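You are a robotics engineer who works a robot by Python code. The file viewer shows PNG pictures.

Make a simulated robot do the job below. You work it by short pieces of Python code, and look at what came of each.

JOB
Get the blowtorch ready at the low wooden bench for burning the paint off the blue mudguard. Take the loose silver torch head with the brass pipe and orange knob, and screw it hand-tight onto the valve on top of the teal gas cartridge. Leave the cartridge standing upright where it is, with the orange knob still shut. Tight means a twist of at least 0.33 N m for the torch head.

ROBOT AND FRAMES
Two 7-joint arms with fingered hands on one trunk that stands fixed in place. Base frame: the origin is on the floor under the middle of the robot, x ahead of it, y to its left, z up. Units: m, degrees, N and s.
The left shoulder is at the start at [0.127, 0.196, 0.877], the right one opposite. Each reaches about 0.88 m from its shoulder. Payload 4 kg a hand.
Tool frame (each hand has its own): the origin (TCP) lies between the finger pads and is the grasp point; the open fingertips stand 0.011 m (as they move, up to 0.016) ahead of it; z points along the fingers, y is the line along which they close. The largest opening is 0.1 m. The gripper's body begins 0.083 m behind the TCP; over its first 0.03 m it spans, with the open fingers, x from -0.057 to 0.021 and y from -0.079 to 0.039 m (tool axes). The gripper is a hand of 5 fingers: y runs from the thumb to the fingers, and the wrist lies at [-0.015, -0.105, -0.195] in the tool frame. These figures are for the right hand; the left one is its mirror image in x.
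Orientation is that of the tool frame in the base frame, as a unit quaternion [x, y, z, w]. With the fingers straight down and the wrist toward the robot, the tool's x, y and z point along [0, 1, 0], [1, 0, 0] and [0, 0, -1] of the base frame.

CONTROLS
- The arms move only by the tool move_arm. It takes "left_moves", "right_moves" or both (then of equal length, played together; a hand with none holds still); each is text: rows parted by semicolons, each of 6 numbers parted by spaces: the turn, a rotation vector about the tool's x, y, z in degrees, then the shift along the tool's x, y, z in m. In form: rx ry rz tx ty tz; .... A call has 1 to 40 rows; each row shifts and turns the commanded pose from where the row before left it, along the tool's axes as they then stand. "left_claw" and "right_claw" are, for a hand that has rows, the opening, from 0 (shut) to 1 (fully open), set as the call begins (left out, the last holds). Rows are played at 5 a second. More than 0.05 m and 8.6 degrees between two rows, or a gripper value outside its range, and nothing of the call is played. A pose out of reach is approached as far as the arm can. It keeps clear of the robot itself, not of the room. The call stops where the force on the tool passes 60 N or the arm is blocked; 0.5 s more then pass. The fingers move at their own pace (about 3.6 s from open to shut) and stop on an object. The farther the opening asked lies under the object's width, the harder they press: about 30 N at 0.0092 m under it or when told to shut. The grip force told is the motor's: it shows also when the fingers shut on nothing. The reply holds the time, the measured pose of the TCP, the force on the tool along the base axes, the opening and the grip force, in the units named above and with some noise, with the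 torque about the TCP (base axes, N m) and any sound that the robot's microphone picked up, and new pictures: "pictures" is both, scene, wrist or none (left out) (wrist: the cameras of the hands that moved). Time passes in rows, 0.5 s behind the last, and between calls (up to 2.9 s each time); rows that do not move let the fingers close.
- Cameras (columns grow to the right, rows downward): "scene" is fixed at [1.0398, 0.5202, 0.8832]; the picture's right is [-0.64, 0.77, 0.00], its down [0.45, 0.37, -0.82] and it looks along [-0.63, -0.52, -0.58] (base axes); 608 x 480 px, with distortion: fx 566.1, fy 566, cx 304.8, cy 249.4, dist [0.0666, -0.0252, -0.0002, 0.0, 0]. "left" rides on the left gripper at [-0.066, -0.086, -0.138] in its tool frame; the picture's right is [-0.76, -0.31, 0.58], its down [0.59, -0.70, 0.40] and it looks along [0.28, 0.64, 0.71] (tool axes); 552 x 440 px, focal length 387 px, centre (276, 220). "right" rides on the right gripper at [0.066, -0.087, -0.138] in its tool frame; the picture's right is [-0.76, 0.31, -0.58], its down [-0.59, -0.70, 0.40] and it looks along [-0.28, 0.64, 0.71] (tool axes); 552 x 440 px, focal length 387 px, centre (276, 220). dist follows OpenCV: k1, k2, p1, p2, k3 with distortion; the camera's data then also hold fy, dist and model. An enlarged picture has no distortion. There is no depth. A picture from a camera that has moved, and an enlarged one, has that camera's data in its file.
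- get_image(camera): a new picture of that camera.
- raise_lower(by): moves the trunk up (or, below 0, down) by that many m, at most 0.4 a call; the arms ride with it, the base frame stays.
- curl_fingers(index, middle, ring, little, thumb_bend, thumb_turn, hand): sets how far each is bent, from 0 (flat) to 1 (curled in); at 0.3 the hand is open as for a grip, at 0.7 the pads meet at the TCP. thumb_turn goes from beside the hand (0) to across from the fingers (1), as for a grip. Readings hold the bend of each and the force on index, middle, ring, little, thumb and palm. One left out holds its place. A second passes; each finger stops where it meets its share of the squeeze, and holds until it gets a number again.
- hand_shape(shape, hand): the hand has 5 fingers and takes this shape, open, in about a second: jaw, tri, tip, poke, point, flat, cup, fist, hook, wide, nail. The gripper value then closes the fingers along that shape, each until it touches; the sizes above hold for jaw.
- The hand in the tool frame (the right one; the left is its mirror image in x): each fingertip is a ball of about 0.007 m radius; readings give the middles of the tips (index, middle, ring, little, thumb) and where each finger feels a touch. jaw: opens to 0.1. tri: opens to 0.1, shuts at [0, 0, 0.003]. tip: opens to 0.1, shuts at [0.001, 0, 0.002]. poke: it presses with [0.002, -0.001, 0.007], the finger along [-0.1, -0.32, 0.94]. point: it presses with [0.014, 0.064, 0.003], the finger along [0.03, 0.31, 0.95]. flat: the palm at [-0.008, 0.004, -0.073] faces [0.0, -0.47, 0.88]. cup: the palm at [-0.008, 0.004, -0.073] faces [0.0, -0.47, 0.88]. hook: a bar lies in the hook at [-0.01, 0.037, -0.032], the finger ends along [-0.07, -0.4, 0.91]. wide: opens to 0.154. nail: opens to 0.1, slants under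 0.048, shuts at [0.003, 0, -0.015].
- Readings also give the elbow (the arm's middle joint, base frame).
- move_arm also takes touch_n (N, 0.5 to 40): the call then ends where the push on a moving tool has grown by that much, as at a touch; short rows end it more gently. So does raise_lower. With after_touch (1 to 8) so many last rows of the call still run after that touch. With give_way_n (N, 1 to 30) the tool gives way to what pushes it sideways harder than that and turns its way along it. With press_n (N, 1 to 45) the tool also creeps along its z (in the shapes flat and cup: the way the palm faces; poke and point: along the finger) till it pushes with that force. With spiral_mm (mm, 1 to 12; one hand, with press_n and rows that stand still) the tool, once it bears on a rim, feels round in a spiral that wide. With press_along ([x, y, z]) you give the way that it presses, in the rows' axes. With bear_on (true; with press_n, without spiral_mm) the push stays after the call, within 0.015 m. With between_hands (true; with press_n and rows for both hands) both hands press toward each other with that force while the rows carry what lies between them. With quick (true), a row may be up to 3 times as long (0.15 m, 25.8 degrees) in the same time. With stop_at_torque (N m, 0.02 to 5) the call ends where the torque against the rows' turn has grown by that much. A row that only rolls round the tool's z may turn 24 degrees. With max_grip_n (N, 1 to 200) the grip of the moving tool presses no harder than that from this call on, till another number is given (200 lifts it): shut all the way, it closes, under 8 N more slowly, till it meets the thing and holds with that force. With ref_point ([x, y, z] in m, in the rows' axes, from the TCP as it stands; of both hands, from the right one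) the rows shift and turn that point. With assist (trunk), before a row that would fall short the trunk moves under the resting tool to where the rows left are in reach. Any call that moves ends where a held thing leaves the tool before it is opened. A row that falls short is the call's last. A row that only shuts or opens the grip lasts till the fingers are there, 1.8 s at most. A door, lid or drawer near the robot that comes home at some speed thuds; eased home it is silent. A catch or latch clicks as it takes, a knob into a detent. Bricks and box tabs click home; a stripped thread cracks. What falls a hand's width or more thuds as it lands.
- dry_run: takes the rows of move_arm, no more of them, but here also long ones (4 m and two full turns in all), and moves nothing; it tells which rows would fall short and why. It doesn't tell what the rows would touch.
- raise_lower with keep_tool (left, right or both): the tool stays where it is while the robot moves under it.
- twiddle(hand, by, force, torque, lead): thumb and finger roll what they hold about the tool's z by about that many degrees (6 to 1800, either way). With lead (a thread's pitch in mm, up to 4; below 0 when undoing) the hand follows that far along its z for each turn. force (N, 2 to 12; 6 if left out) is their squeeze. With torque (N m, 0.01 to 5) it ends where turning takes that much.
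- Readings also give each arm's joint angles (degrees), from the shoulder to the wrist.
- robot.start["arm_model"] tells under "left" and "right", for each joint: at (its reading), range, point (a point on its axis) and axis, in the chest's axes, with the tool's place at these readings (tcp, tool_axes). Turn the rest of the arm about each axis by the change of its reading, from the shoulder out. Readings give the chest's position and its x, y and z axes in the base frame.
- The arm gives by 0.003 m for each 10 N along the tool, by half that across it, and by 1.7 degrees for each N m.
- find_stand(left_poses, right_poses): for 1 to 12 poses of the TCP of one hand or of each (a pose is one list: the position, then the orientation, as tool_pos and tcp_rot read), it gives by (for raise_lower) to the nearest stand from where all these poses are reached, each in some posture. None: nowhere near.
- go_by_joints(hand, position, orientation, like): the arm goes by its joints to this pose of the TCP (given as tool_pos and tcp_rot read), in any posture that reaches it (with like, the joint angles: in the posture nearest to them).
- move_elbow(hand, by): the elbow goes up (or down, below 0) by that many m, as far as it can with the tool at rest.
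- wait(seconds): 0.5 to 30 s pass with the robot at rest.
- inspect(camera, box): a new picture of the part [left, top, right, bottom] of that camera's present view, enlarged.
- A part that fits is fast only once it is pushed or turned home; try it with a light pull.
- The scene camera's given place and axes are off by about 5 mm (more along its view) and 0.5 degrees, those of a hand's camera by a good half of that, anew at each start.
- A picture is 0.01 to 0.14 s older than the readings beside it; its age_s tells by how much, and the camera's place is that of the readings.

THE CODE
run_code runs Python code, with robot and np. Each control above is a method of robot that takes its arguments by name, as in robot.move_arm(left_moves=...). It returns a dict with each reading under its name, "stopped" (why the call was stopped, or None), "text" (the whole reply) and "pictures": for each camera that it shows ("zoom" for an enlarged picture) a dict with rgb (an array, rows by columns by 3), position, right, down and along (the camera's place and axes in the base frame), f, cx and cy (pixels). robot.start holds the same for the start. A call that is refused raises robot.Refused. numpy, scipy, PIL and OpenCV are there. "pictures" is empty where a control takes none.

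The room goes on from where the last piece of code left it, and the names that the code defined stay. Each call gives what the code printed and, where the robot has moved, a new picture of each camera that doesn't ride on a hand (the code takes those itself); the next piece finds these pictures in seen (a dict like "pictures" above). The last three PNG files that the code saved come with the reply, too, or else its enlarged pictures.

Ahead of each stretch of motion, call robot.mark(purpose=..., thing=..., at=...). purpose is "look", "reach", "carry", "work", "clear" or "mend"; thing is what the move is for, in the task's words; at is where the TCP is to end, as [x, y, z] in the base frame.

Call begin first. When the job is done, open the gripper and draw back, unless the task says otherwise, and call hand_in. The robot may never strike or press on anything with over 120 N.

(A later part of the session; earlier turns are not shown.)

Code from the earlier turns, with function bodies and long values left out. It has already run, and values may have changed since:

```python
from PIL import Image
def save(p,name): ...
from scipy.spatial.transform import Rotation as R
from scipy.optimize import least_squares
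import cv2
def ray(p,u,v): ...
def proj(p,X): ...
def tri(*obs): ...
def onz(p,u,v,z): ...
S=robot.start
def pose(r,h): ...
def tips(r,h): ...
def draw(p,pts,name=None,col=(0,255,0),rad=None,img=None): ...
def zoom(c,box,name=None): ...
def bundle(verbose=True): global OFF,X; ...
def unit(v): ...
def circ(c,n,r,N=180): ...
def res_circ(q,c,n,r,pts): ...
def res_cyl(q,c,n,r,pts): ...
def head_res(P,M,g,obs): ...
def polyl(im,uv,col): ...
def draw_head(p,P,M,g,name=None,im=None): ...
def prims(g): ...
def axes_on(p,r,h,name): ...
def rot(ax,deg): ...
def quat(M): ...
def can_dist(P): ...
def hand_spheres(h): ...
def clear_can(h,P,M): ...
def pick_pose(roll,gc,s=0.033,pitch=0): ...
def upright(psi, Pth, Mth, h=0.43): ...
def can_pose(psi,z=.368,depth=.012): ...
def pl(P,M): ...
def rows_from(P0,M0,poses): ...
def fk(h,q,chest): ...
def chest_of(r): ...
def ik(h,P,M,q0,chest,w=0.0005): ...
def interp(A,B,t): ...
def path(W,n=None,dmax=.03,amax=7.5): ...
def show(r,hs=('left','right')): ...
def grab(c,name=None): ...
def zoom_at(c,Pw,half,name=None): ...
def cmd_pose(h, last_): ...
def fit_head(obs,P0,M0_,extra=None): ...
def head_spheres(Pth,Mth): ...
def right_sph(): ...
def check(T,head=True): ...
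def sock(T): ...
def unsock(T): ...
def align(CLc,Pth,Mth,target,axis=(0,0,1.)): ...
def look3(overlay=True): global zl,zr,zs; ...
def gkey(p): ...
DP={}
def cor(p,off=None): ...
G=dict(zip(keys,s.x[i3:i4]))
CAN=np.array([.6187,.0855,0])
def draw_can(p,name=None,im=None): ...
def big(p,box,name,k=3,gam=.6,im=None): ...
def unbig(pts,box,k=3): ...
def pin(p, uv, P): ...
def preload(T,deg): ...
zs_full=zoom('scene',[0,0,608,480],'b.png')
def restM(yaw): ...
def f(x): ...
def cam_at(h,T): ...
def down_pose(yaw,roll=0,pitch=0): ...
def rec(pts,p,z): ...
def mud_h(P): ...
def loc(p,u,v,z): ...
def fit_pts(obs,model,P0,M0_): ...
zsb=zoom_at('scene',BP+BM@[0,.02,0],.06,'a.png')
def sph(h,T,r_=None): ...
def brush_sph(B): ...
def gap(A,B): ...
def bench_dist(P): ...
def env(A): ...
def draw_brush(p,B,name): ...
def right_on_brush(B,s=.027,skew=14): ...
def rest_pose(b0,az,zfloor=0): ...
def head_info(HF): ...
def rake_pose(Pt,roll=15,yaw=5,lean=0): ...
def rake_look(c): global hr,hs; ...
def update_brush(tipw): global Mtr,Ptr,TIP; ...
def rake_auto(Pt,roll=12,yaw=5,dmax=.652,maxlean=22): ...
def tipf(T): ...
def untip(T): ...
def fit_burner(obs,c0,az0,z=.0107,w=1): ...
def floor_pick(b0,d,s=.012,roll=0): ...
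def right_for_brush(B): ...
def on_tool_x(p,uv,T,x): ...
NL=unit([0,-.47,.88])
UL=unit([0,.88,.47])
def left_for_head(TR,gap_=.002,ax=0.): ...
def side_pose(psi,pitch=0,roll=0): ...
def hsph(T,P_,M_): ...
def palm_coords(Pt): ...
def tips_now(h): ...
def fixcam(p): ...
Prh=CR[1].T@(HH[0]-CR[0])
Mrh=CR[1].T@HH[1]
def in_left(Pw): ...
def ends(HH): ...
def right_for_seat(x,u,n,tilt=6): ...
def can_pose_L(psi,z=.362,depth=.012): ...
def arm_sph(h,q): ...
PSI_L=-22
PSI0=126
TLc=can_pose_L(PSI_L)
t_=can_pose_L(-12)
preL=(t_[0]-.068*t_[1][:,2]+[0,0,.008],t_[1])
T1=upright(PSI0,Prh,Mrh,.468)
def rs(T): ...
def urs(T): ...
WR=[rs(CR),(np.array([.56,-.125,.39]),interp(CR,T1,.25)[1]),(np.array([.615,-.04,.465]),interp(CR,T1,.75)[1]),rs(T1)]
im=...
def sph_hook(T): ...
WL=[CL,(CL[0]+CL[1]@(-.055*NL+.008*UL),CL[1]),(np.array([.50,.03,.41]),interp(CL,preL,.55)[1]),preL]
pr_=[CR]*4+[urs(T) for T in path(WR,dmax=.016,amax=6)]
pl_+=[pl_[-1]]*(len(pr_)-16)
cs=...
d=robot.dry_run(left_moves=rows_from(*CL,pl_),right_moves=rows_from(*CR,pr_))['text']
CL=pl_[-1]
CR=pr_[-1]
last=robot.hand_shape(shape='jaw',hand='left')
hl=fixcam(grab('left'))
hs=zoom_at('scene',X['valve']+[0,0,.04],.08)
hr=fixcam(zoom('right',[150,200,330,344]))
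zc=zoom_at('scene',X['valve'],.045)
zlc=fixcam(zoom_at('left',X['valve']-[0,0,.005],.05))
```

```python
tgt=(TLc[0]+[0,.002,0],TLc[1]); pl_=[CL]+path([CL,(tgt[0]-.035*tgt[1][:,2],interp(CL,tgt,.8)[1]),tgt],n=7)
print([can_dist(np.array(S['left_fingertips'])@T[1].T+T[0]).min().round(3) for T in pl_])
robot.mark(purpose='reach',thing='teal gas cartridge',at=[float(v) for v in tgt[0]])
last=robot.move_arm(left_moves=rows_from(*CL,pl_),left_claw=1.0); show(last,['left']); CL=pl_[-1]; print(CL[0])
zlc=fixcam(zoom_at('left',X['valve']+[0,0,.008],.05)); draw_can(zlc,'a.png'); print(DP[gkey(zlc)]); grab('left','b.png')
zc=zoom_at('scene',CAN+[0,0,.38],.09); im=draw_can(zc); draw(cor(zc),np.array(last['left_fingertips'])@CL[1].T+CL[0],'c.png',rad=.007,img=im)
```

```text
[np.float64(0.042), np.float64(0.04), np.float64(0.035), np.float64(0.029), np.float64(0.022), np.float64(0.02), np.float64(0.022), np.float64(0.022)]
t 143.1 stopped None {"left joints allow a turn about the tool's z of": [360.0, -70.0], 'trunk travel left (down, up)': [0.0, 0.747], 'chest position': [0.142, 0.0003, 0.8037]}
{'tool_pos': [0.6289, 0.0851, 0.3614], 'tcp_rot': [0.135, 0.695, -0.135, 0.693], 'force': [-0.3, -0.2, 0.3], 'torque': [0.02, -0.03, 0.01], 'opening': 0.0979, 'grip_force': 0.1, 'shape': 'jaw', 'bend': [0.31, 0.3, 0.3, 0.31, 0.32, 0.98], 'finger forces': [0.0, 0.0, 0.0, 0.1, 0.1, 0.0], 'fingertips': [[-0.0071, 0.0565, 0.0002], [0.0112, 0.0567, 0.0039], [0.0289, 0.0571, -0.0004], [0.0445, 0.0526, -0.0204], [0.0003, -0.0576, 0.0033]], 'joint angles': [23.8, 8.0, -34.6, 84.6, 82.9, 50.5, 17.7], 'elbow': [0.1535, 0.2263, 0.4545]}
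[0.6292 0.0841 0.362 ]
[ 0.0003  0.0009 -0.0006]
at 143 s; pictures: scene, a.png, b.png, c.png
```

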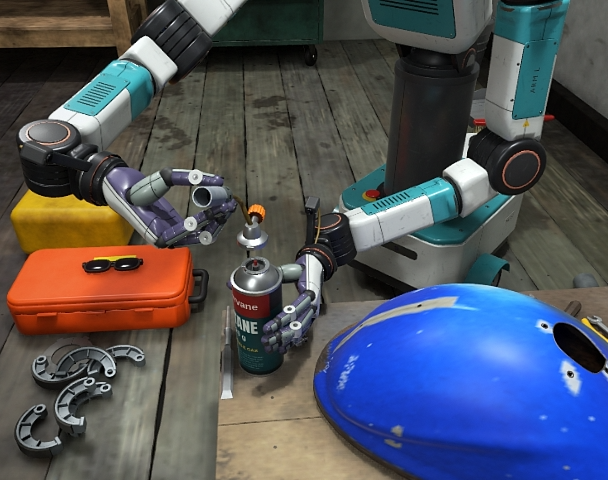

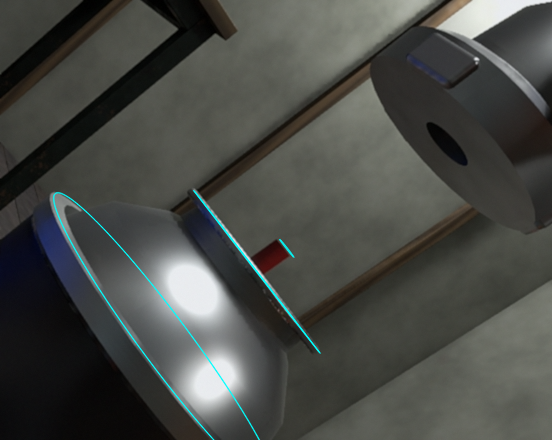

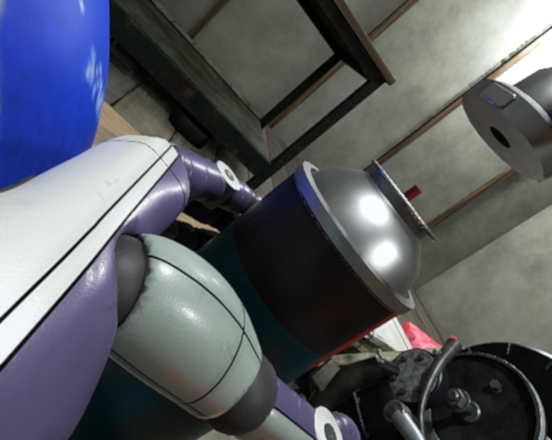

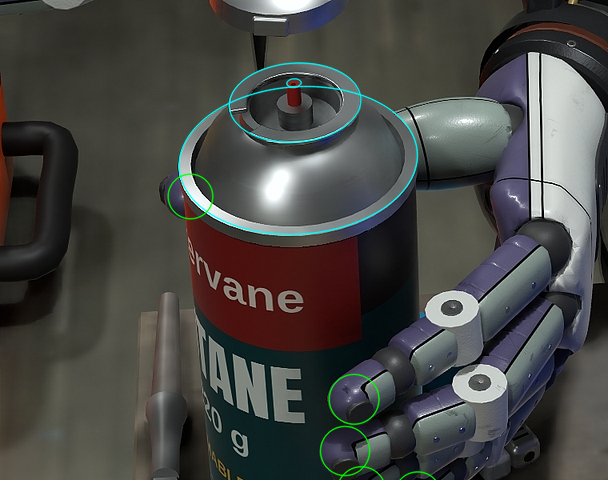

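```python
tgt=(CL[0]-.0015*CL[1][:,1],CL[1])
last=robot.move_arm(left_moves=rows_from(*CL,[tgt]*3),left_claw=0.0,max_grip_n=30); show(last); CL=tgt
def look3():
    global zl,zs,zr,zsb
    zl=fixcam(zoom_at('left',X['valve']+[0,0,.008],.05,'a.png')); zs=zoom_at('scene',X['valve']+[0,0,.012],.05,'b.png'); zr=fixcam(zoom('right',[150,200,330,344],'c.png')); zsb=zoom_at('scene',X['valve']+[.01,0,.05],.1)
look3()
```

```text
t 144.2 stopped None {"left joints allow a turn about the tool's z of": [360.0, -70.0], 'trunk travel left (down, up)': [0.0, 0.747], 'chest position': [0.1419, 0.0003, 0.8037]}
{'tool_pos': [0.6292, 0.0836, 0.3613], 'tcp_rot': [0.135, 0.695, -0.135, 0.693], 'force': [-0.7, -0.9, -0.6], 'mean force': [0.11, -0.08, 0.04], 'torque': [0.0, 0.01, 0.01], 'opening': 0.0776, 'grip_force': 0.1, 'shape': 'jaw', 'bend': [0.39, 0.4, 0.4, 0.39, 0.4, 0.99], 'finger forces': [0.0, 0.1, 0.0, 0.0, 0.0, 0.0], 'fingertips': [[-0.0061, 0.0474, 0.0029], [0.0114, 0.0439, 0.0041], [0.0272, 0.0449, 0.001], [0.0429, 0.0457, -0.0173], [0.0009, -0.0433, 0.0032]], 'joint angles': [23.9, 7.8, -34.7, 84.3, 82.8, 50.6, 17.7], 'elbow': [0.1584, 0.2237, 0.4522]}
{'tool_pos': [0.6747, 0.0947, 0.5627], 'tcp_rot': [-0.478, -0.301, 0.051, 0.824], 'force': [0.1, -0.1, -0.8], 'mean force': [-0.16, 0.18, -1.0], 'torque': [0.01, -0.07, -0.02], 'opening': 0.0116, 'grip_force': 17.8, 'shape': 'jaw', 'bend': [0.66, 0.65, 0.69, 0.69, 0.62, 1.0], 'finger forces': [11.2, 6.0, 0.0, 0.0, 16.4, 0.1], 'fingertips': [[0.0059, 0.0113, 0.0029], [-0.011, 0.0134, 0.0041], [-0.028, 0.0086, 0.0012], [-0.0423, 0.0097, -0.0102], [0.0002, -0.017, 0.0029]], 'touch': [[0.0062, 0.0093, 0.0021], [-0.0105, 0.0093, 0.0022], None, None, [-0.0002, -0.0129, 0.002]], 'joint angles': [85.1, 10.3, -54.9, 44.6, 127.2, -81.5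, 58.6], 'elbow': [0.4566, -0.2335, 0.6242]}
at 145 s; pictures: scene, a.png, b.png, c.png
```

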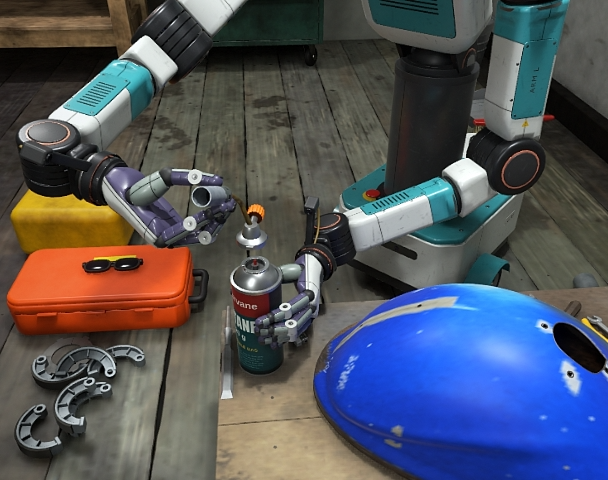

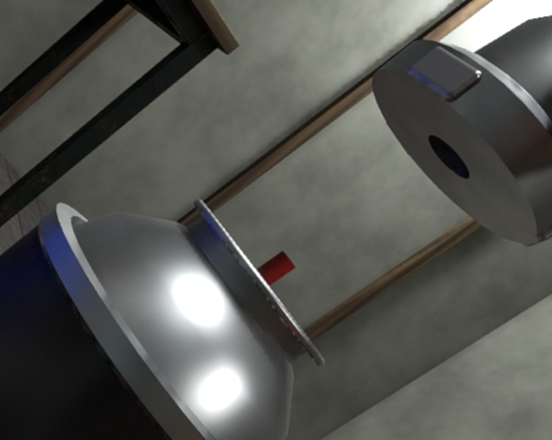

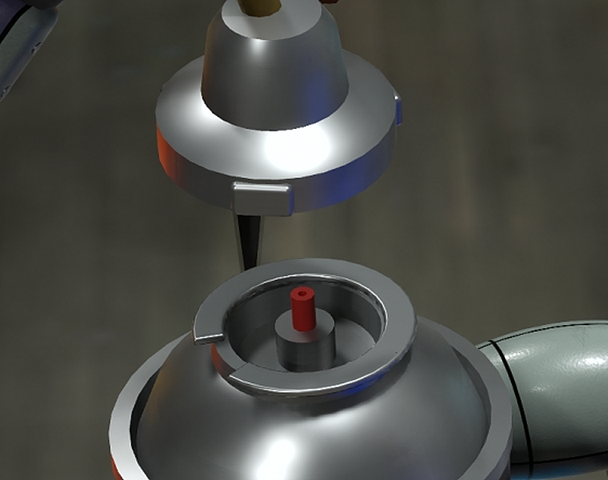

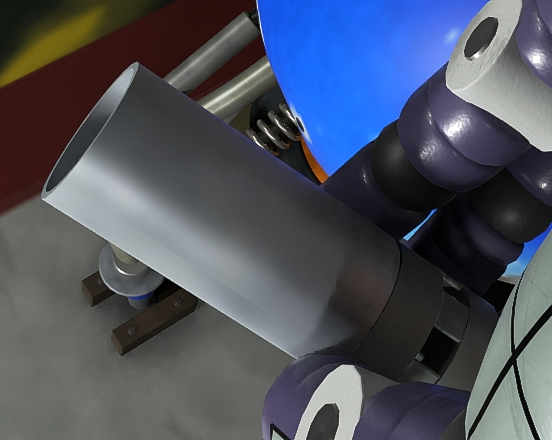

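```python
V=onz(cor(zs),302,292,.4375); print(V,tri((cor(zs),302,292),(cor(zl),288.5,259))); pin(zl,(288.5,259),V)
ob=[(zl,'hole',[(432,135),(467,178),(442,163),(458,152)]),(zl,'f0',[(373,85),(387,123),(425,176),(470,217),(505,239),(530,245),(378,72)]),(zl,'f1',[(425,40),(470,63),(510,103),(545,150)]),
(zs,'f1',[(155,115),(165,146),(200,169),(300,178),(345,168),(385,139),(396,108),(380,72),(175,76)]),(zs,'f0',[(160,160),(185,191),(220,206),(310,210),(355,195),(388,165)])]
HH=fit_head(ob+[(zr,'bur',[(150,70),(310,176),(55,209),(290,355)]),(zr,'b1',[(136,62),(85,118),(41,196),(80,164),(122,104)])],CR[0]+CR[1]@Prh,CR[1]@Mrh); print(HH[0]-V,HH[1][:,2])
H2=fit_head(ob,*HH,extra=lambda P,M:[M[:,0]@HH[1][:,1]*100]); print(H2[0]-V,H2[1][:,2])
Prh=CR[1].T@(H2[0]-CR[0]); Mrh=CR[1].T@H2[1]; print(Prh,Mrh[:,2])
CAN[:2]=V[:2]
Ta=align(CR,Prh,Mrh,CAN+[0,0,.4415]); pr_=[urs(T) for T in path([rs(CR),rs(Ta)],n=6)]
print(robot.dry_run(right_moves=rows_from(*CR,pr_))['text'])
robot.mark(purpose='carry',thing='silver torch head',at=[float(v) for v in Ta[0]])
last=robot.move_arm(right_moves=rows_from(*CR,pr_)); show(last); CR=pr_[-1]; print(CR[0])
look3(); BL=(150,100,460,400); BS=(150,140,450,410); big(zl,BL,'a.png'); big(zs,BS,'b.png')
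```

```text
[0.6176 0.0851 0.4375] (array([0.6185, 0.0861, 0.4383]), [0.0001, 0.0001])
cost 15.6 39 sd [0.0003 0.0002 0.0001] [0.4653 0.1393 0.7434]
[ 0.0026 -0.001   0.0311] [-0.0083  0.0208  0.9997]
cost 13.9 31 sd [0.0003 0.0002 0.0002] [0.5323 0.4746 0.573 ]
[ 0.0025 -0.0011  0.031 ] [-0.0144  0.0167  0.9998]
[-0.0907  0.0601 -0.014 ] [ 0.4442 -0.8085  0.3861]
every row is in reach
right fingertips at the last pose, as now bent (base frame): [[0.678, 0.106, 0.53], [0.664, 0.101, 0.522], [0.651, 0.091, 0.516], [0.646, 0.077, 0.505], [0.668, 0.088, 0.551]]
t 146.4 stopped None {"right joints allow a turn about the tool's z of": [10.0, -80.0], 'trunk travel left (down, up)': [0.0, 0.747], 'chest position': [0.142, 0.0003, 0.8037]}
{'tool_pos': [0.6289, 0.0833, 0.361], 'tcp_rot': [0.135, 0.694, -0.135, 0.694], 'force': [-0.3, 0.0, -0.3], 'torque': [-0.03, -0.03, -0.01], 'opening': 0.049, 'grip_force': 29.6, 'shape': 'jaw', 'bend': [0.49, 0.5, 0.49, 0.45, 0.49, 1.0], 'finger forces': [22.7, 7.4, 4.2, 0.0, 35.4, 0.0], 'fingertips': [[-0.0067, 0.034, 0.0035], [0.0111, 0.0325, 0.0036], [0.0277, 0.0327, 0.0001], [0.0425, 0.041, -0.0152], [-0.0017, -0.0388, 0.0034]], 'touch': [[-0.0067, 0.0301, -0.0129], [0.0113, 0.0273, 0.0027], [0.0275, 0.03, -0.005], None, [-0.0011, -0.0341, -0.0002]], 'joint angles': [23.9, 7.9, -34.7, 84.2, 82.6, 50.7, 18.0], 'elbow': [0.1584, 0.2237, 0.4522]}
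{'tool_pos': [0.6731, 0.0962, 0.5347], 'tcp_rot': [-0.467, -0.295, 0.052, 0.832], 'force': [-0.9, 0.0, -1.2], 'torque': [0.0, -0.03, -0.03], 'opening': 0.0116, 'grip_force': 17.8, 'shape': 'jaw', 'bend': [0.66, 0.65, 0.69, 0.69, 0.62, 1.0], 'finger forces': [11.3, 6.0, 0.0, 0.0, 16.5, 0.0], 'fingertips': [[0.0059, 0.0113, 0.0029], [-0.011, 0.0134, 0.0041], [-0.028, 0.0086, 0.0012], [-0.0423, 0.0097, -0.0102], [0.0002, -0.017, 0.0029]], 'touch': [[0.0065, 0.0093, 0.0017], [-0.0118, 0.0092, 0.0031], None, None, [0.0001, -0.0135, 0.0018]], 'joint angles': [84.1, 7.1, -54.1, 37.0, 127.2, -84.0, 53.4], 'elbow': [0.4559, -0.2134, 0.6181]}
[0.6728 0.0952 0.5358]
at 146 s; pictures: scene, c.png, a.png, b.png
```

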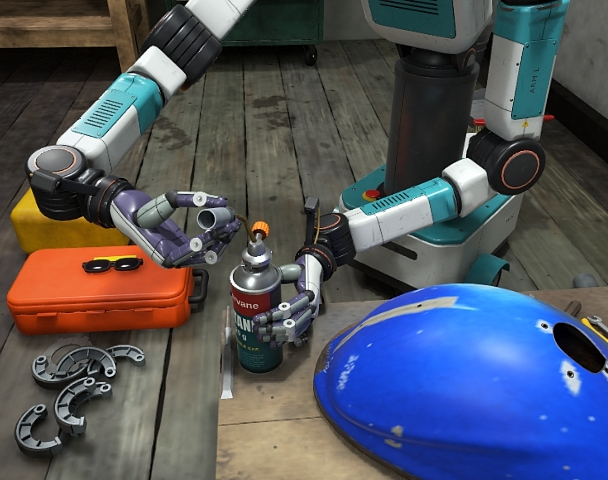

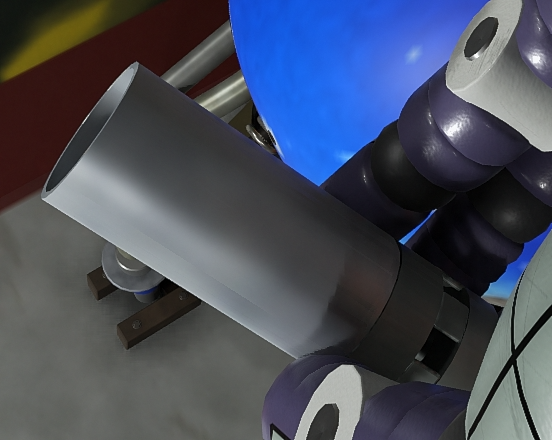

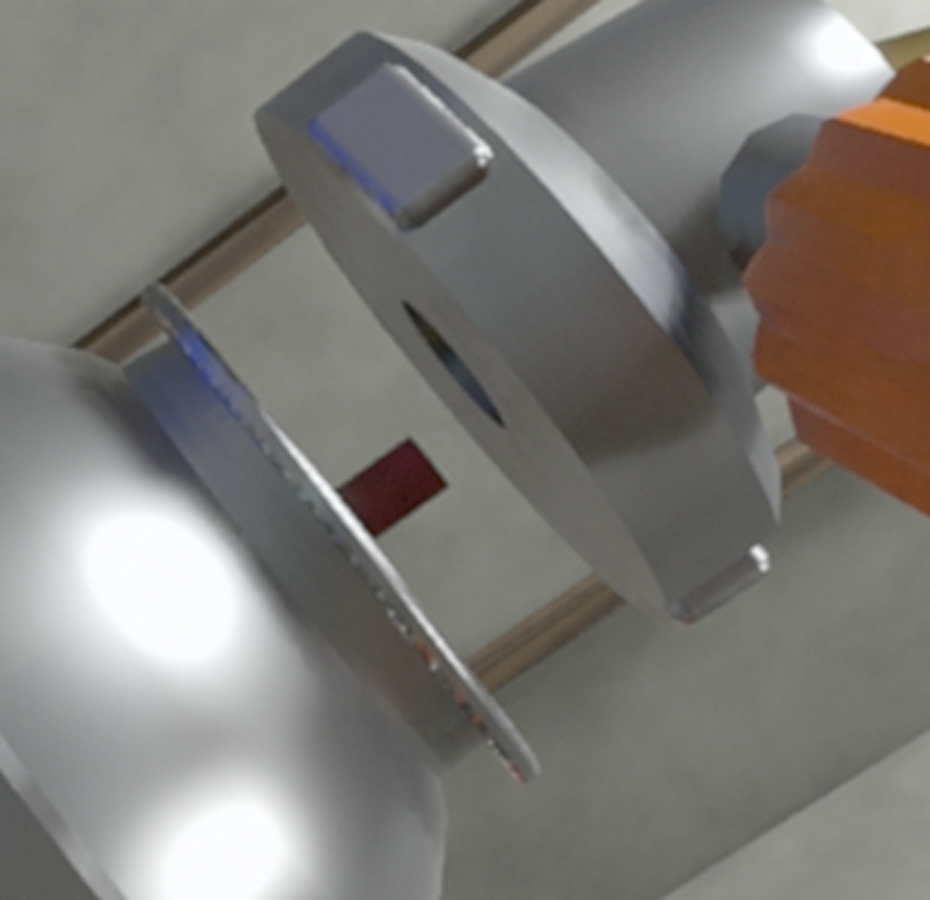

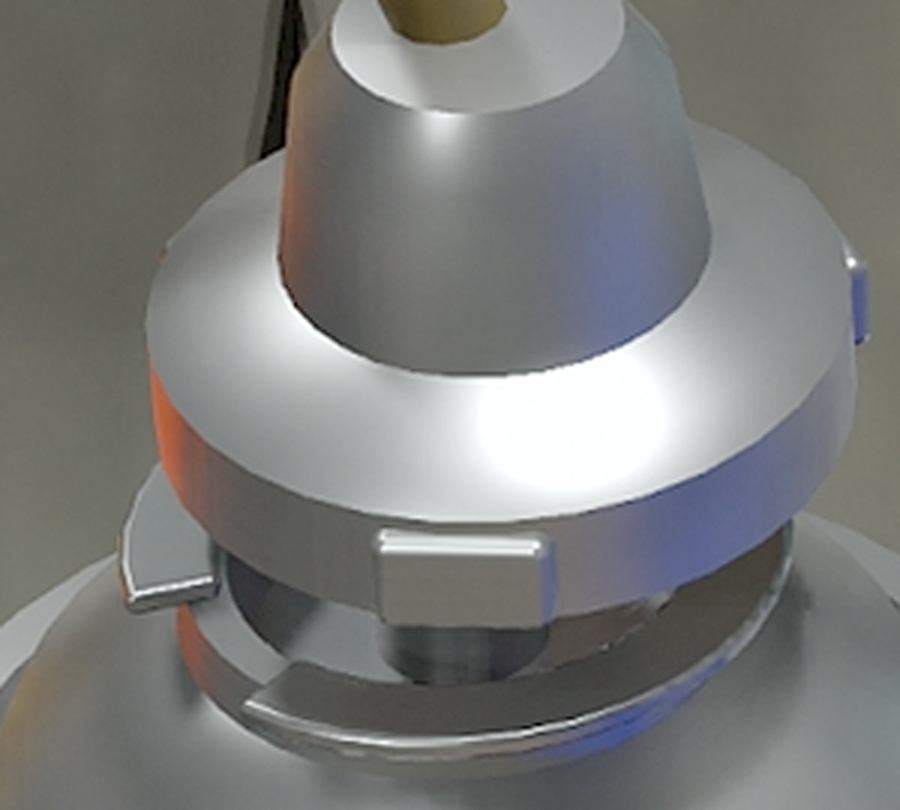

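```python
print(G)
print(CAN,V,Prh,Mrh)
print(CR,CL)
look3()
```

```text
{'Rf': np.float64(0.01958518374947302), 'tf': np.float64(0.006994483735778509), 'rh': np.float64(0.004990097827214187), 'kz': np.float64(0.01846634981597885), 'k0': np.float64(0.02728835508267796), 'k1': np.float64(0.04488873218362386), 'rk': np.float64(0.010957412750533404), 'bx': np.float64(0.0423203849196659), 'bz': np.float64(0.08819500627777381), 'beta': np.float64(1.0753757783942317), 'bang': np.float64(0.37886135888851535), 'L': np.float64(0.06286624815377559), 'rb': np.float64(0.010691732258011429), 'rbody': np.float64(0.010587617331647533), 'kang': np.float64(0.5787683072848094)}
[0.6176 0.0851 0.    ] [0.6176 0.0851 0.4375] [-0.0907  0.0601 -0.014 ] [[ 0.8306  0.3358  0.4442]
 [ 0.2101  0.5498 -0.8085]
 [-0.5157  0.7649  0.3861]]
(array([0.6728, 0.0952, 0.5358]), array([[ 0.8186,  0.1911, -0.5417],
       [ 0.3641,  0.5567,  0.7467],
       [ 0.4442, -0.8085,  0.3861]])) (array([0.6286, 0.0827, 0.362 ]), array([[ 0.    ,  0.3746,  0.9272],
       [ 0.    ,  0.9272, -0.3746],
       [-1.    ,  0.    ,  0.    ]]))
at 146 s; pictures: a.png, b.png, c.png
```

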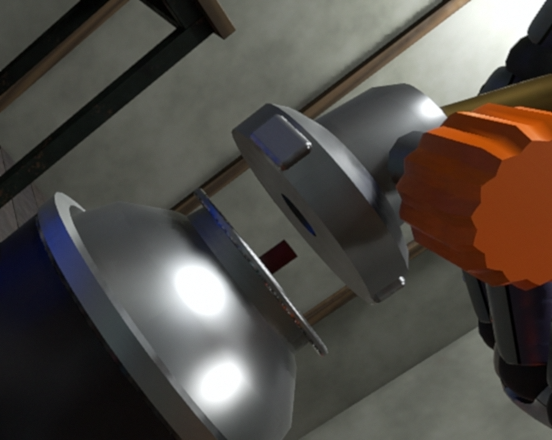

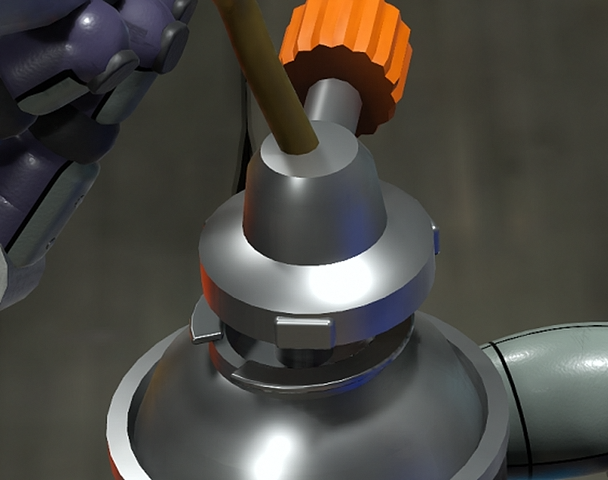

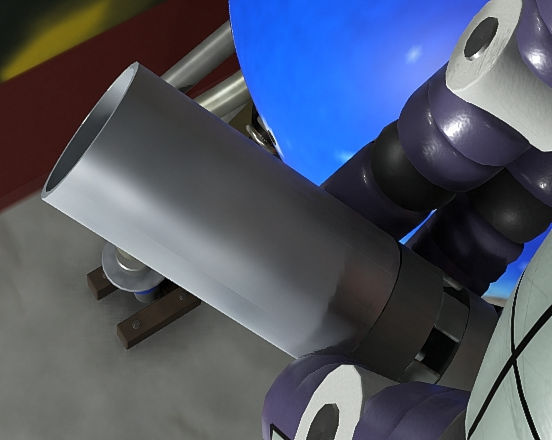

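```python
z1=zoom_at('scene',X['valve']+[0,0,.002],.03,'a.png')
big(zl,BL,'b.png'); big(zs,BS,'c.png')
```

```text
at 146 s; pictures: a.png, b.png, c.png
```

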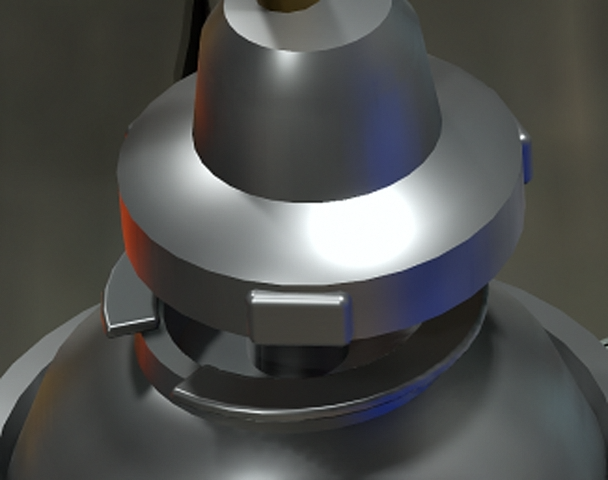

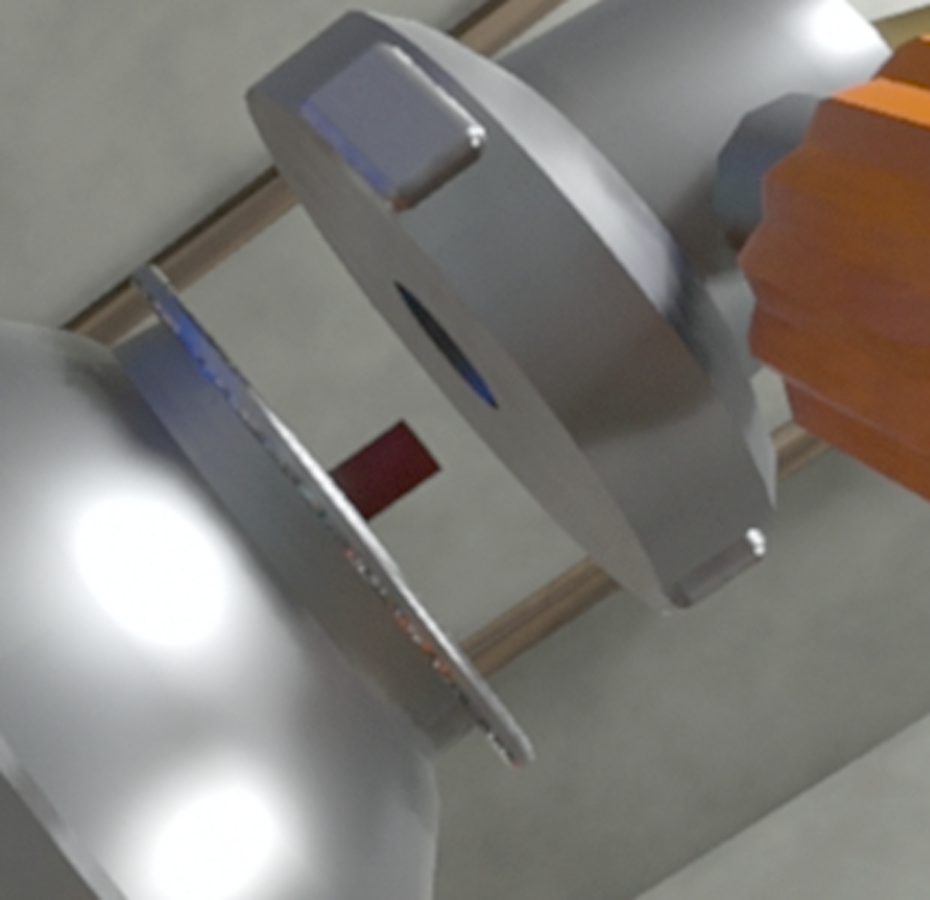

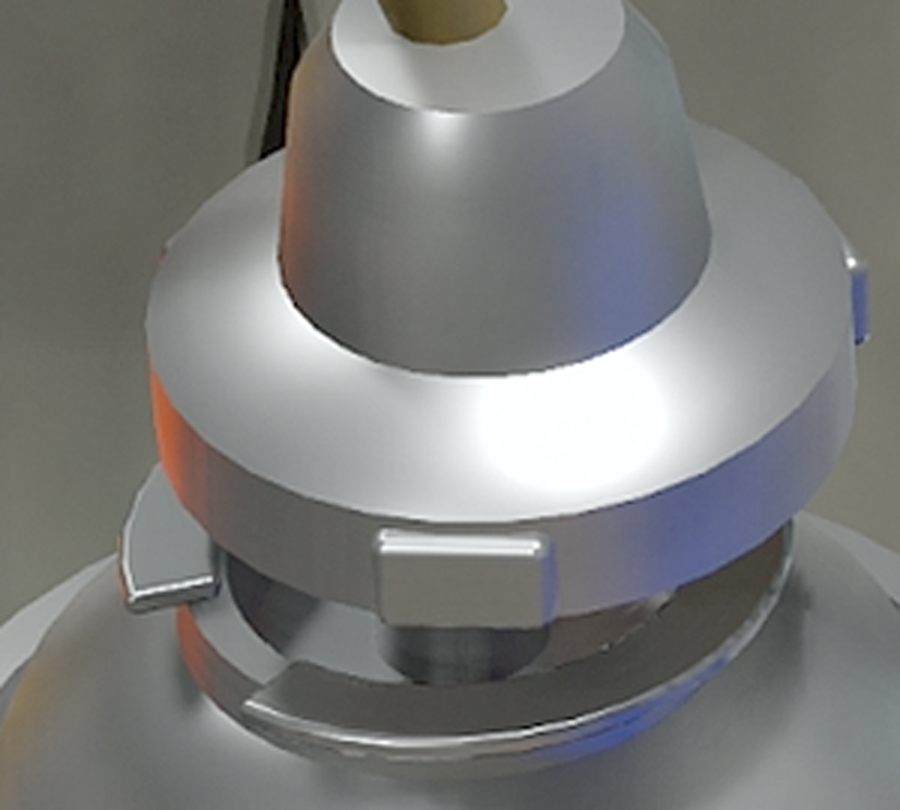

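```python
qs=cor(zs)
col=unbig([(160,465),(130,520),(120,555),(130,598),(248,702),(320,728),(420,741),(520,735),(600,715),(700,668),(760,610),(790,555)],BS)
s=least_squares(lambda x:res_circ(qs,np.array([x[0],x[1],.431]),np.array([0,0,1.]),x[2],col)/.0003,[.6176,.0851,.0187]); print(s.x,s.fun.round(1))
CC=s.x.copy()
V=np.array([CC[0],CC[1],.4375])
print(pin(zl,unbig([(421,443)],BL)[0],V))
obs=[(zl,'hole',unbig([(397,283),(497,408),(440,355),(455,340)],BL)),
(zl,'f0',unbig([(247,97),(275,165),(300,205),(350,277),(430,382),(500,462),(580,553),(660,610),(420,238),(500,335),(600,470)],BL)),
(zl,'f1',unbig([(355,10),(500,130),(600,237),(700,360),(776,505)],BL)),
(zs,'f1',unbig([(147,320),(200,440),(300,495),(460,522),(650,495),(800,405),(850,310),(780,165),(220,185)],BS)),
(zs,'f0',unbig([(165,470),(250,560),(350,602),(600,608),(750,545),(845,440)],BS))]
P0=CR[0]+CR[1]@Prh; M0h=CR[1]@Mrh
def ex(P,M): return np.array([R.from_matrix(M@M0h.T).as_rotvec()[2]/.005])
Ph,Mh=fit_head(obs,P0,M0h,ex); print(P0,Ph,Mh[:,2],Ph-V)
im=draw_head(zl,Ph,Mh,G); im=draw_can(zl,im=im); big(zl,BL,'a.png',im=im)
im=draw_head(zs,Ph,Mh,G); im=draw_can(zs,im=im); big(zs,BS,'b.png',im=im)
im=draw_head(zsb,Ph,Mh,G,'c.png')
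```

```text
[0.6168 0.084  0.0188] [-0.4 -0.3  0.7  0.3 -0.5 -0.1  0.   0.1 -0.1  0.  -0.3  0.3]
[ 0.0003 -0.0016  0.0012]
cost 3.8 36 sd [0.0002 0.0002 0.0001] [0.3686 0.3193 0.2865]
[0.6176 0.0851 0.4415] [0.6161 0.0877 0.442 ] [0.0307 0.0149 0.9994] [-0.0007  0.0037  0.0045]
at 146 s; pictures: a.png, b.png, c.png
```

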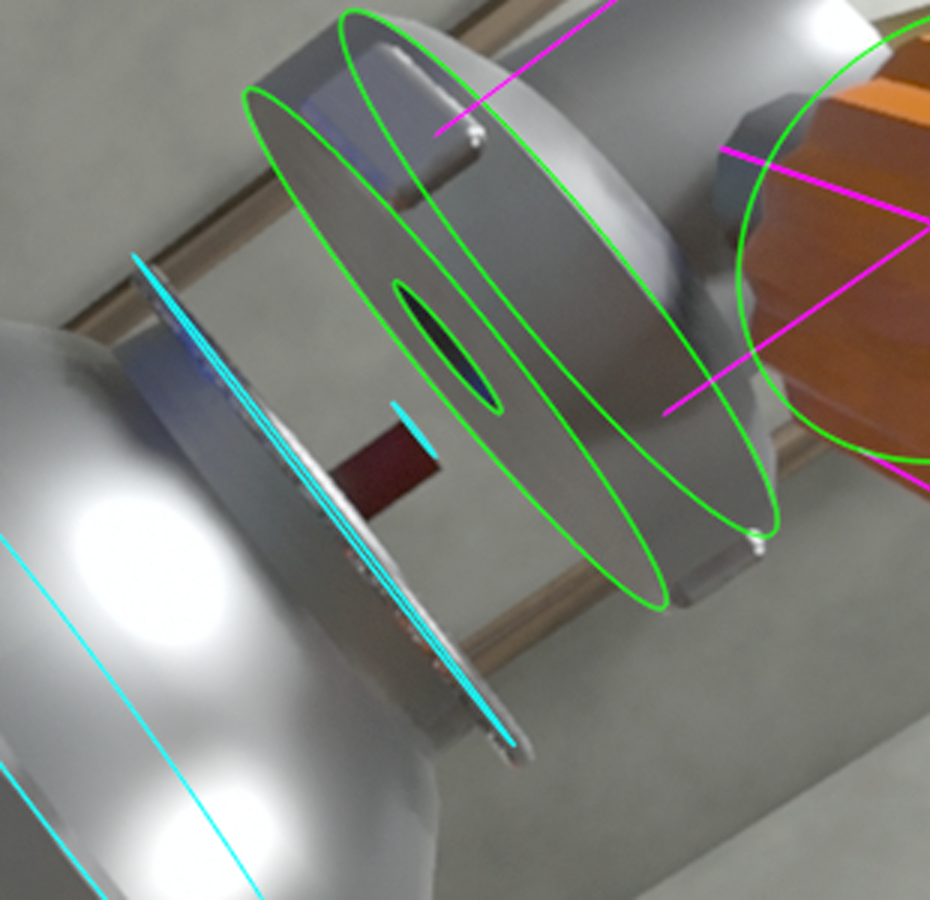

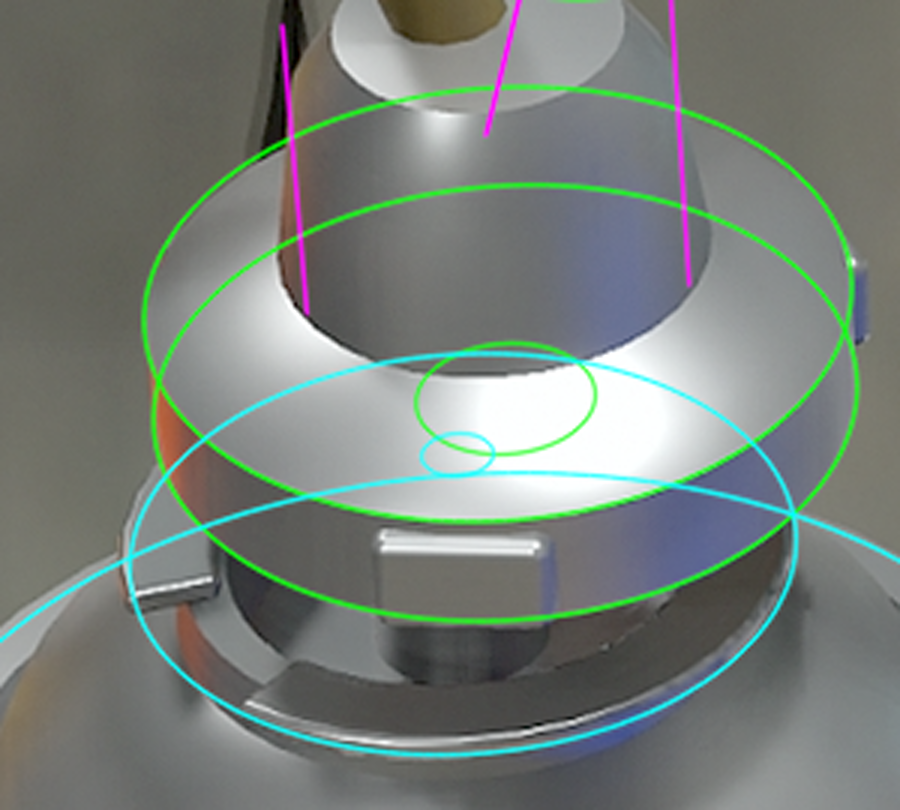

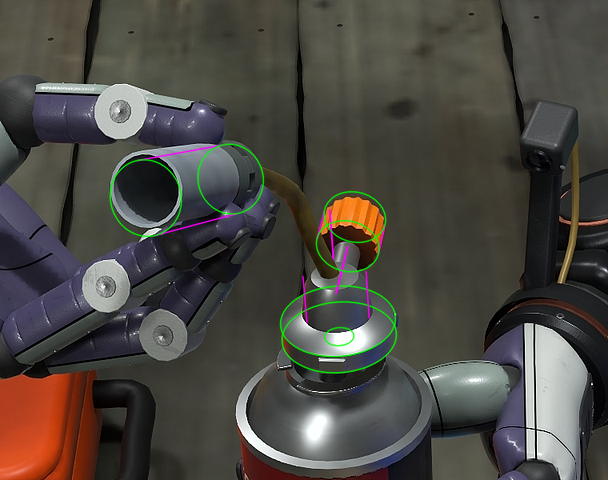

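```python
BB=(90,120,400,290)
big(zsb,BB,'a.png')
r=robot.wait(seconds=.5) if False else None
show(last)
```

```text
t 146.4 stopped None {"right joints allow a turn about the tool's z of": [10.0, -80.0], 'trunk travel left (down, up)': [0.0, 0.747], 'chest position': [0.142, 0.0003, 0.8037]}
{'tool_pos': [0.6289, 0.0833, 0.361], 'tcp_rot': [0.135, 0.694, -0.135, 0.694], 'force': [-0.3, 0.0, -0.3], 'torque': [-0.03, -0.03, -0.01], 'opening': 0.049, 'grip_force': 29.6, 'shape': 'jaw', 'bend': [0.49, 0.5, 0.49, 0.45, 0.49, 1.0], 'finger forces': [22.7, 7.4, 4.2, 0.0, 35.4, 0.0], 'fingertips': [[-0.0067, 0.034, 0.0035], [0.0111, 0.0325, 0.0036], [0.0277, 0.0327, 0.0001], [0.0425, 0.041, -0.0152], [-0.0017, -0.0388, 0.0034]], 'touch': [[-0.0067, 0.0301, -0.0129], [0.0113, 0.0273, 0.0027], [0.0275, 0.03, -0.005], None, [-0.0011, -0.0341, -0.0002]], 'joint angles': [23.9, 7.9, -34.7, 84.2, 82.6, 50.7, 18.0], 'elbow': [0.1584, 0.2237, 0.4522]}
{'tool_pos': [0.6731, 0.0962, 0.5347], 'tcp_rot': [-0.467, -0.295, 0.052, 0.832], 'force': [-0.9, 0.0, -1.2], 'torque': [0.0, -0.03, -0.03], 'opening': 0.0116, 'grip_force': 17.8, 'shape': 'jaw', 'bend': [0.66, 0.65, 0.69, 0.69, 0.62, 1.0], 'finger forces': [11.3, 6.0, 0.0, 0.0, 16.5, 0.0], 'fingertips': [[0.0059, 0.0113, 0.0029], [-0.011, 0.0134, 0.0041], [-0.028, 0.0086, 0.0012], [-0.0423, 0.0097, -0.0102], [0.0002, -0.017, 0.0029]], 'touch': [[0.0065, 0.0093, 0.0017], [-0.0118, 0.0092, 0.0031], None, None, [0.0001, -0.0135, 0.0018]], 'joint angles': [84.1, 7.1, -54.1, 37.0, 127.2, -84.0, 53.4], 'elbow': [0.4559, -0.2134, 0.6181]}
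at 146 s; pictures: a.png
```

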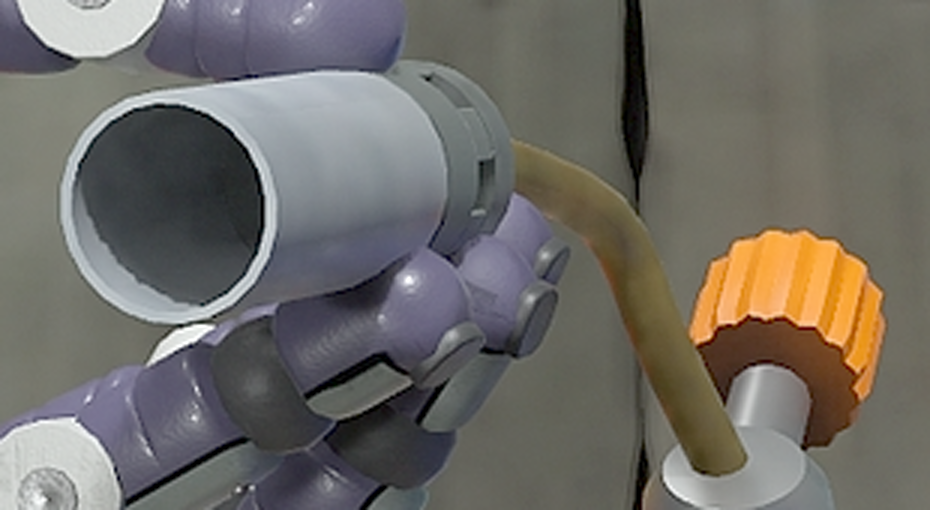

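```python
V=np.array([.6171,.0843,.4378]); print(pin(zl,unbig([(421,443)],BL)[0],V))
obs2=obs+[(zsb,'b1',unbig([(60,205),(80,135),(120,103),(170,96),(230,120),(268,170),(276,215),(255,280),(215,314),(170,323),(110,298),(72,252)],BB)),
 (zsb,'bur',unbig([(230,80),(300,72),(270,305),(340,285)],BB)),
 (zsb,'knob',unbig([(695,300),(705,270),(885,330),(875,375)],BB))]
Ph,Mh=fit_head(obs2,P0,M0h); print(P0,Ph,Mh[:,2],Ph-V, np.degrees(R.from_matrix(Mh@M0h.T).as_rotvec()))
print((head_res(Ph,Mh,G,obs2)*1000).round(2))
Pa,Ma=pose(last,'right'); print('actual-cmd',Pa-CR[0],np.degrees(R.from_matrix(Ma@CR[1].T).as_rotvec()))
print('socket by actual',Pa+Ma@Prh)
im=draw_head(zl,Ph,Mh,G); big(zl,BL,'a.png',im=im)
im=draw_head(zsb,Ph,Mh,G,'c.png')
```

```text
[ 0.0002 -0.0014  0.0015]
cost 13.1 55 sd [0.0002 0.0002 0.0001] [0.2556 0.0943 0.2561]
[0.6176 0.0851 0.4415] [0.6166 0.0881 0.4424] [0.0157 0.0097 0.9998] [-0.0005  0.0038  0.0046] [-0.559   0.8975 -0.3549]
[-0.1  -0.12  0.19  0.01 -0.07  0.2   0.24  0.28  0.34  0.21  0.4   0.21  0.47  0.45  0.42  0.02 -0.17  0.09  0.44  0.23 -0.25  0.33  0.32  0.29  0.32  0.16
  0.04 -0.05 -0.11 -0.17 -0.14 -0.03  0.16 -0.04 -0.03  0.13  0.23  0.04 -0.24 -0.17  0.09  0.13  0.07  0.04 -0.02 -0.29 -0.06  0.32  0.2   0.06 -0.4   0.42
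  0.25  0.09  0.19]
actual-cmd [ 0.0003  0.001  -0.0011] [ 0.1407  0.1961 -0.0693]
socket by actual [0.6176 0.0865 0.4406]
at 146 s; pictures: a.png, c.png
```

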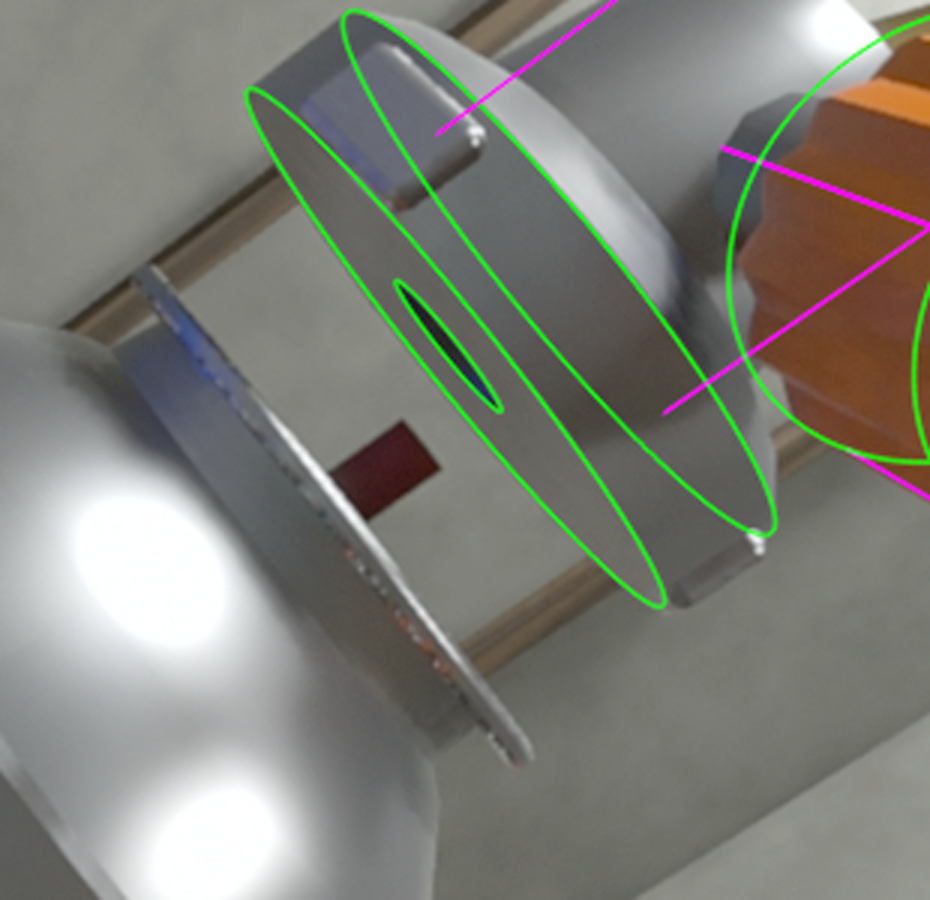

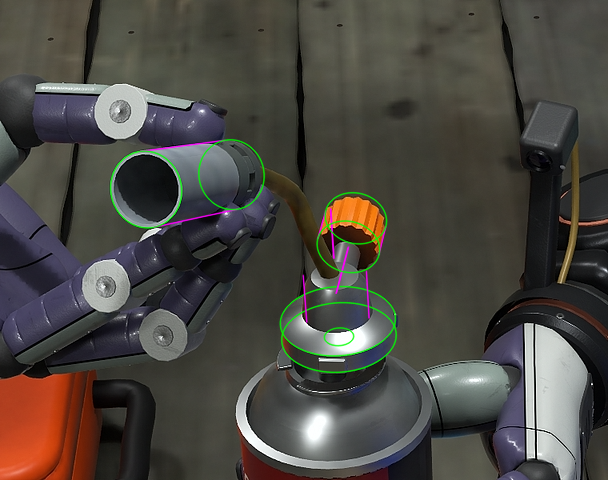

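```python
Prh_old,Mrh_old=Prh.copy(),Mrh.copy()
Prh=CR[1].T@(Ph-CR[0]); Mrh=CR[1].T@Mh
CAN=np.array([V[0],V[1],0.])
A=align(CR,Prh,Mrh,CAN+[0,0,.440]); B=align(CR,Prh,Mrh,CAN+[0,0,.4350])
ps=[urs(T) for T in path([rs(CR),rs(A),rs(B)],n=7)]
robot.mark(purpose='carry',thing='torch head onto the valve',at=B[0].tolist())
last=robot.move_arm(right_moves=rows_from(*CR,ps+[B,B])); CR=B; show(last)
look3(); big(zl,BL,'a.png'); big(zs,BS,'b.png')
```

```text
t 148.7 stopped None {"right joints allow a turn about the tool's z of": [10.0, -70.0], 'trunk travel left (down, up)': [0.0, 0.747], 'chest position': [0.1419, 0.0003, 0.8038]}
{'tool_pos': [0.6291, 0.0837, 0.3614], 'tcp_rot': [0.134, 0.695, -0.136, 0.694], 'force': [-0.3, 0.7, 1.7], 'mean force': [-0.19, 0.08, 1.0], 'torque': [-0.08, 0.0, 0.01], 'opening': 0.049, 'grip_force': 30.4, 'shape': 'jaw', 'bend': [0.49, 0.5, 0.49, 0.39, 0.49, 1.0], 'finger forces': [22.6, 7.8, 4.8, 0.0, 35.6, 0.0], 'fingertips': [[-0.0067, 0.034, 0.0035], [0.0111, 0.0325, 0.0036], [0.0267, 0.0342, 0.0003], [0.043, 0.0466, -0.0172], [-0.0003, -0.037, 0.0042]], 'touch': [[-0.007, 0.0314, -0.0126], [0.0114, 0.0284, 0.0017], [0.0283, 0.0296, -0.0052], None, [-0.0003, -0.0345, 0.0014]], 'joint angles': [23.9, 7.9, -34.7, 84.2, 82.6, 50.6, 18.0], 'elbow': [0.1584, 0.2237, 0.4522]}
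{'tool_pos': [0.6713, 0.0897, 0.5287], 'tcp_rot': [-0.464, -0.3, 0.048, 0.832], 'force': [-0.1, 0.0, -1.9], 'mean force': [0.18, -0.13, -0.87], 'torque': [-0.01, -0.03, 0.01], 'opening': 0.0116, 'grip_force': 17.9, 'shape': 'jaw', 'bend': [0.66, 0.65, 0.69, 0.69, 0.62, 1.0], 'finger forces': [11.3, 5.9, 0.0, 0.1, 16.6, 0.1], 'fingertips': [[0.0059, 0.0113, 0.0029], [-0.011, 0.0134, 0.0041], [-0.028, 0.0086, 0.0012], [-0.0423, 0.0097, -0.0102], [0.0002, -0.017, 0.0029]], 'touch': [[0.006, 0.0092, 0.002], [-0.0115, 0.0089, 0.0032], None, None, [0.0001, -0.0128, 0.0017]], 'joint angles': [83.7, 7.2, -53.6, 36.1, 127.1, -84.7, 51.7], 'elbow': [0.4547, -0.2157, 0.615]}
at 149 s; pictures: scene, c.png, a.png, b.png
```

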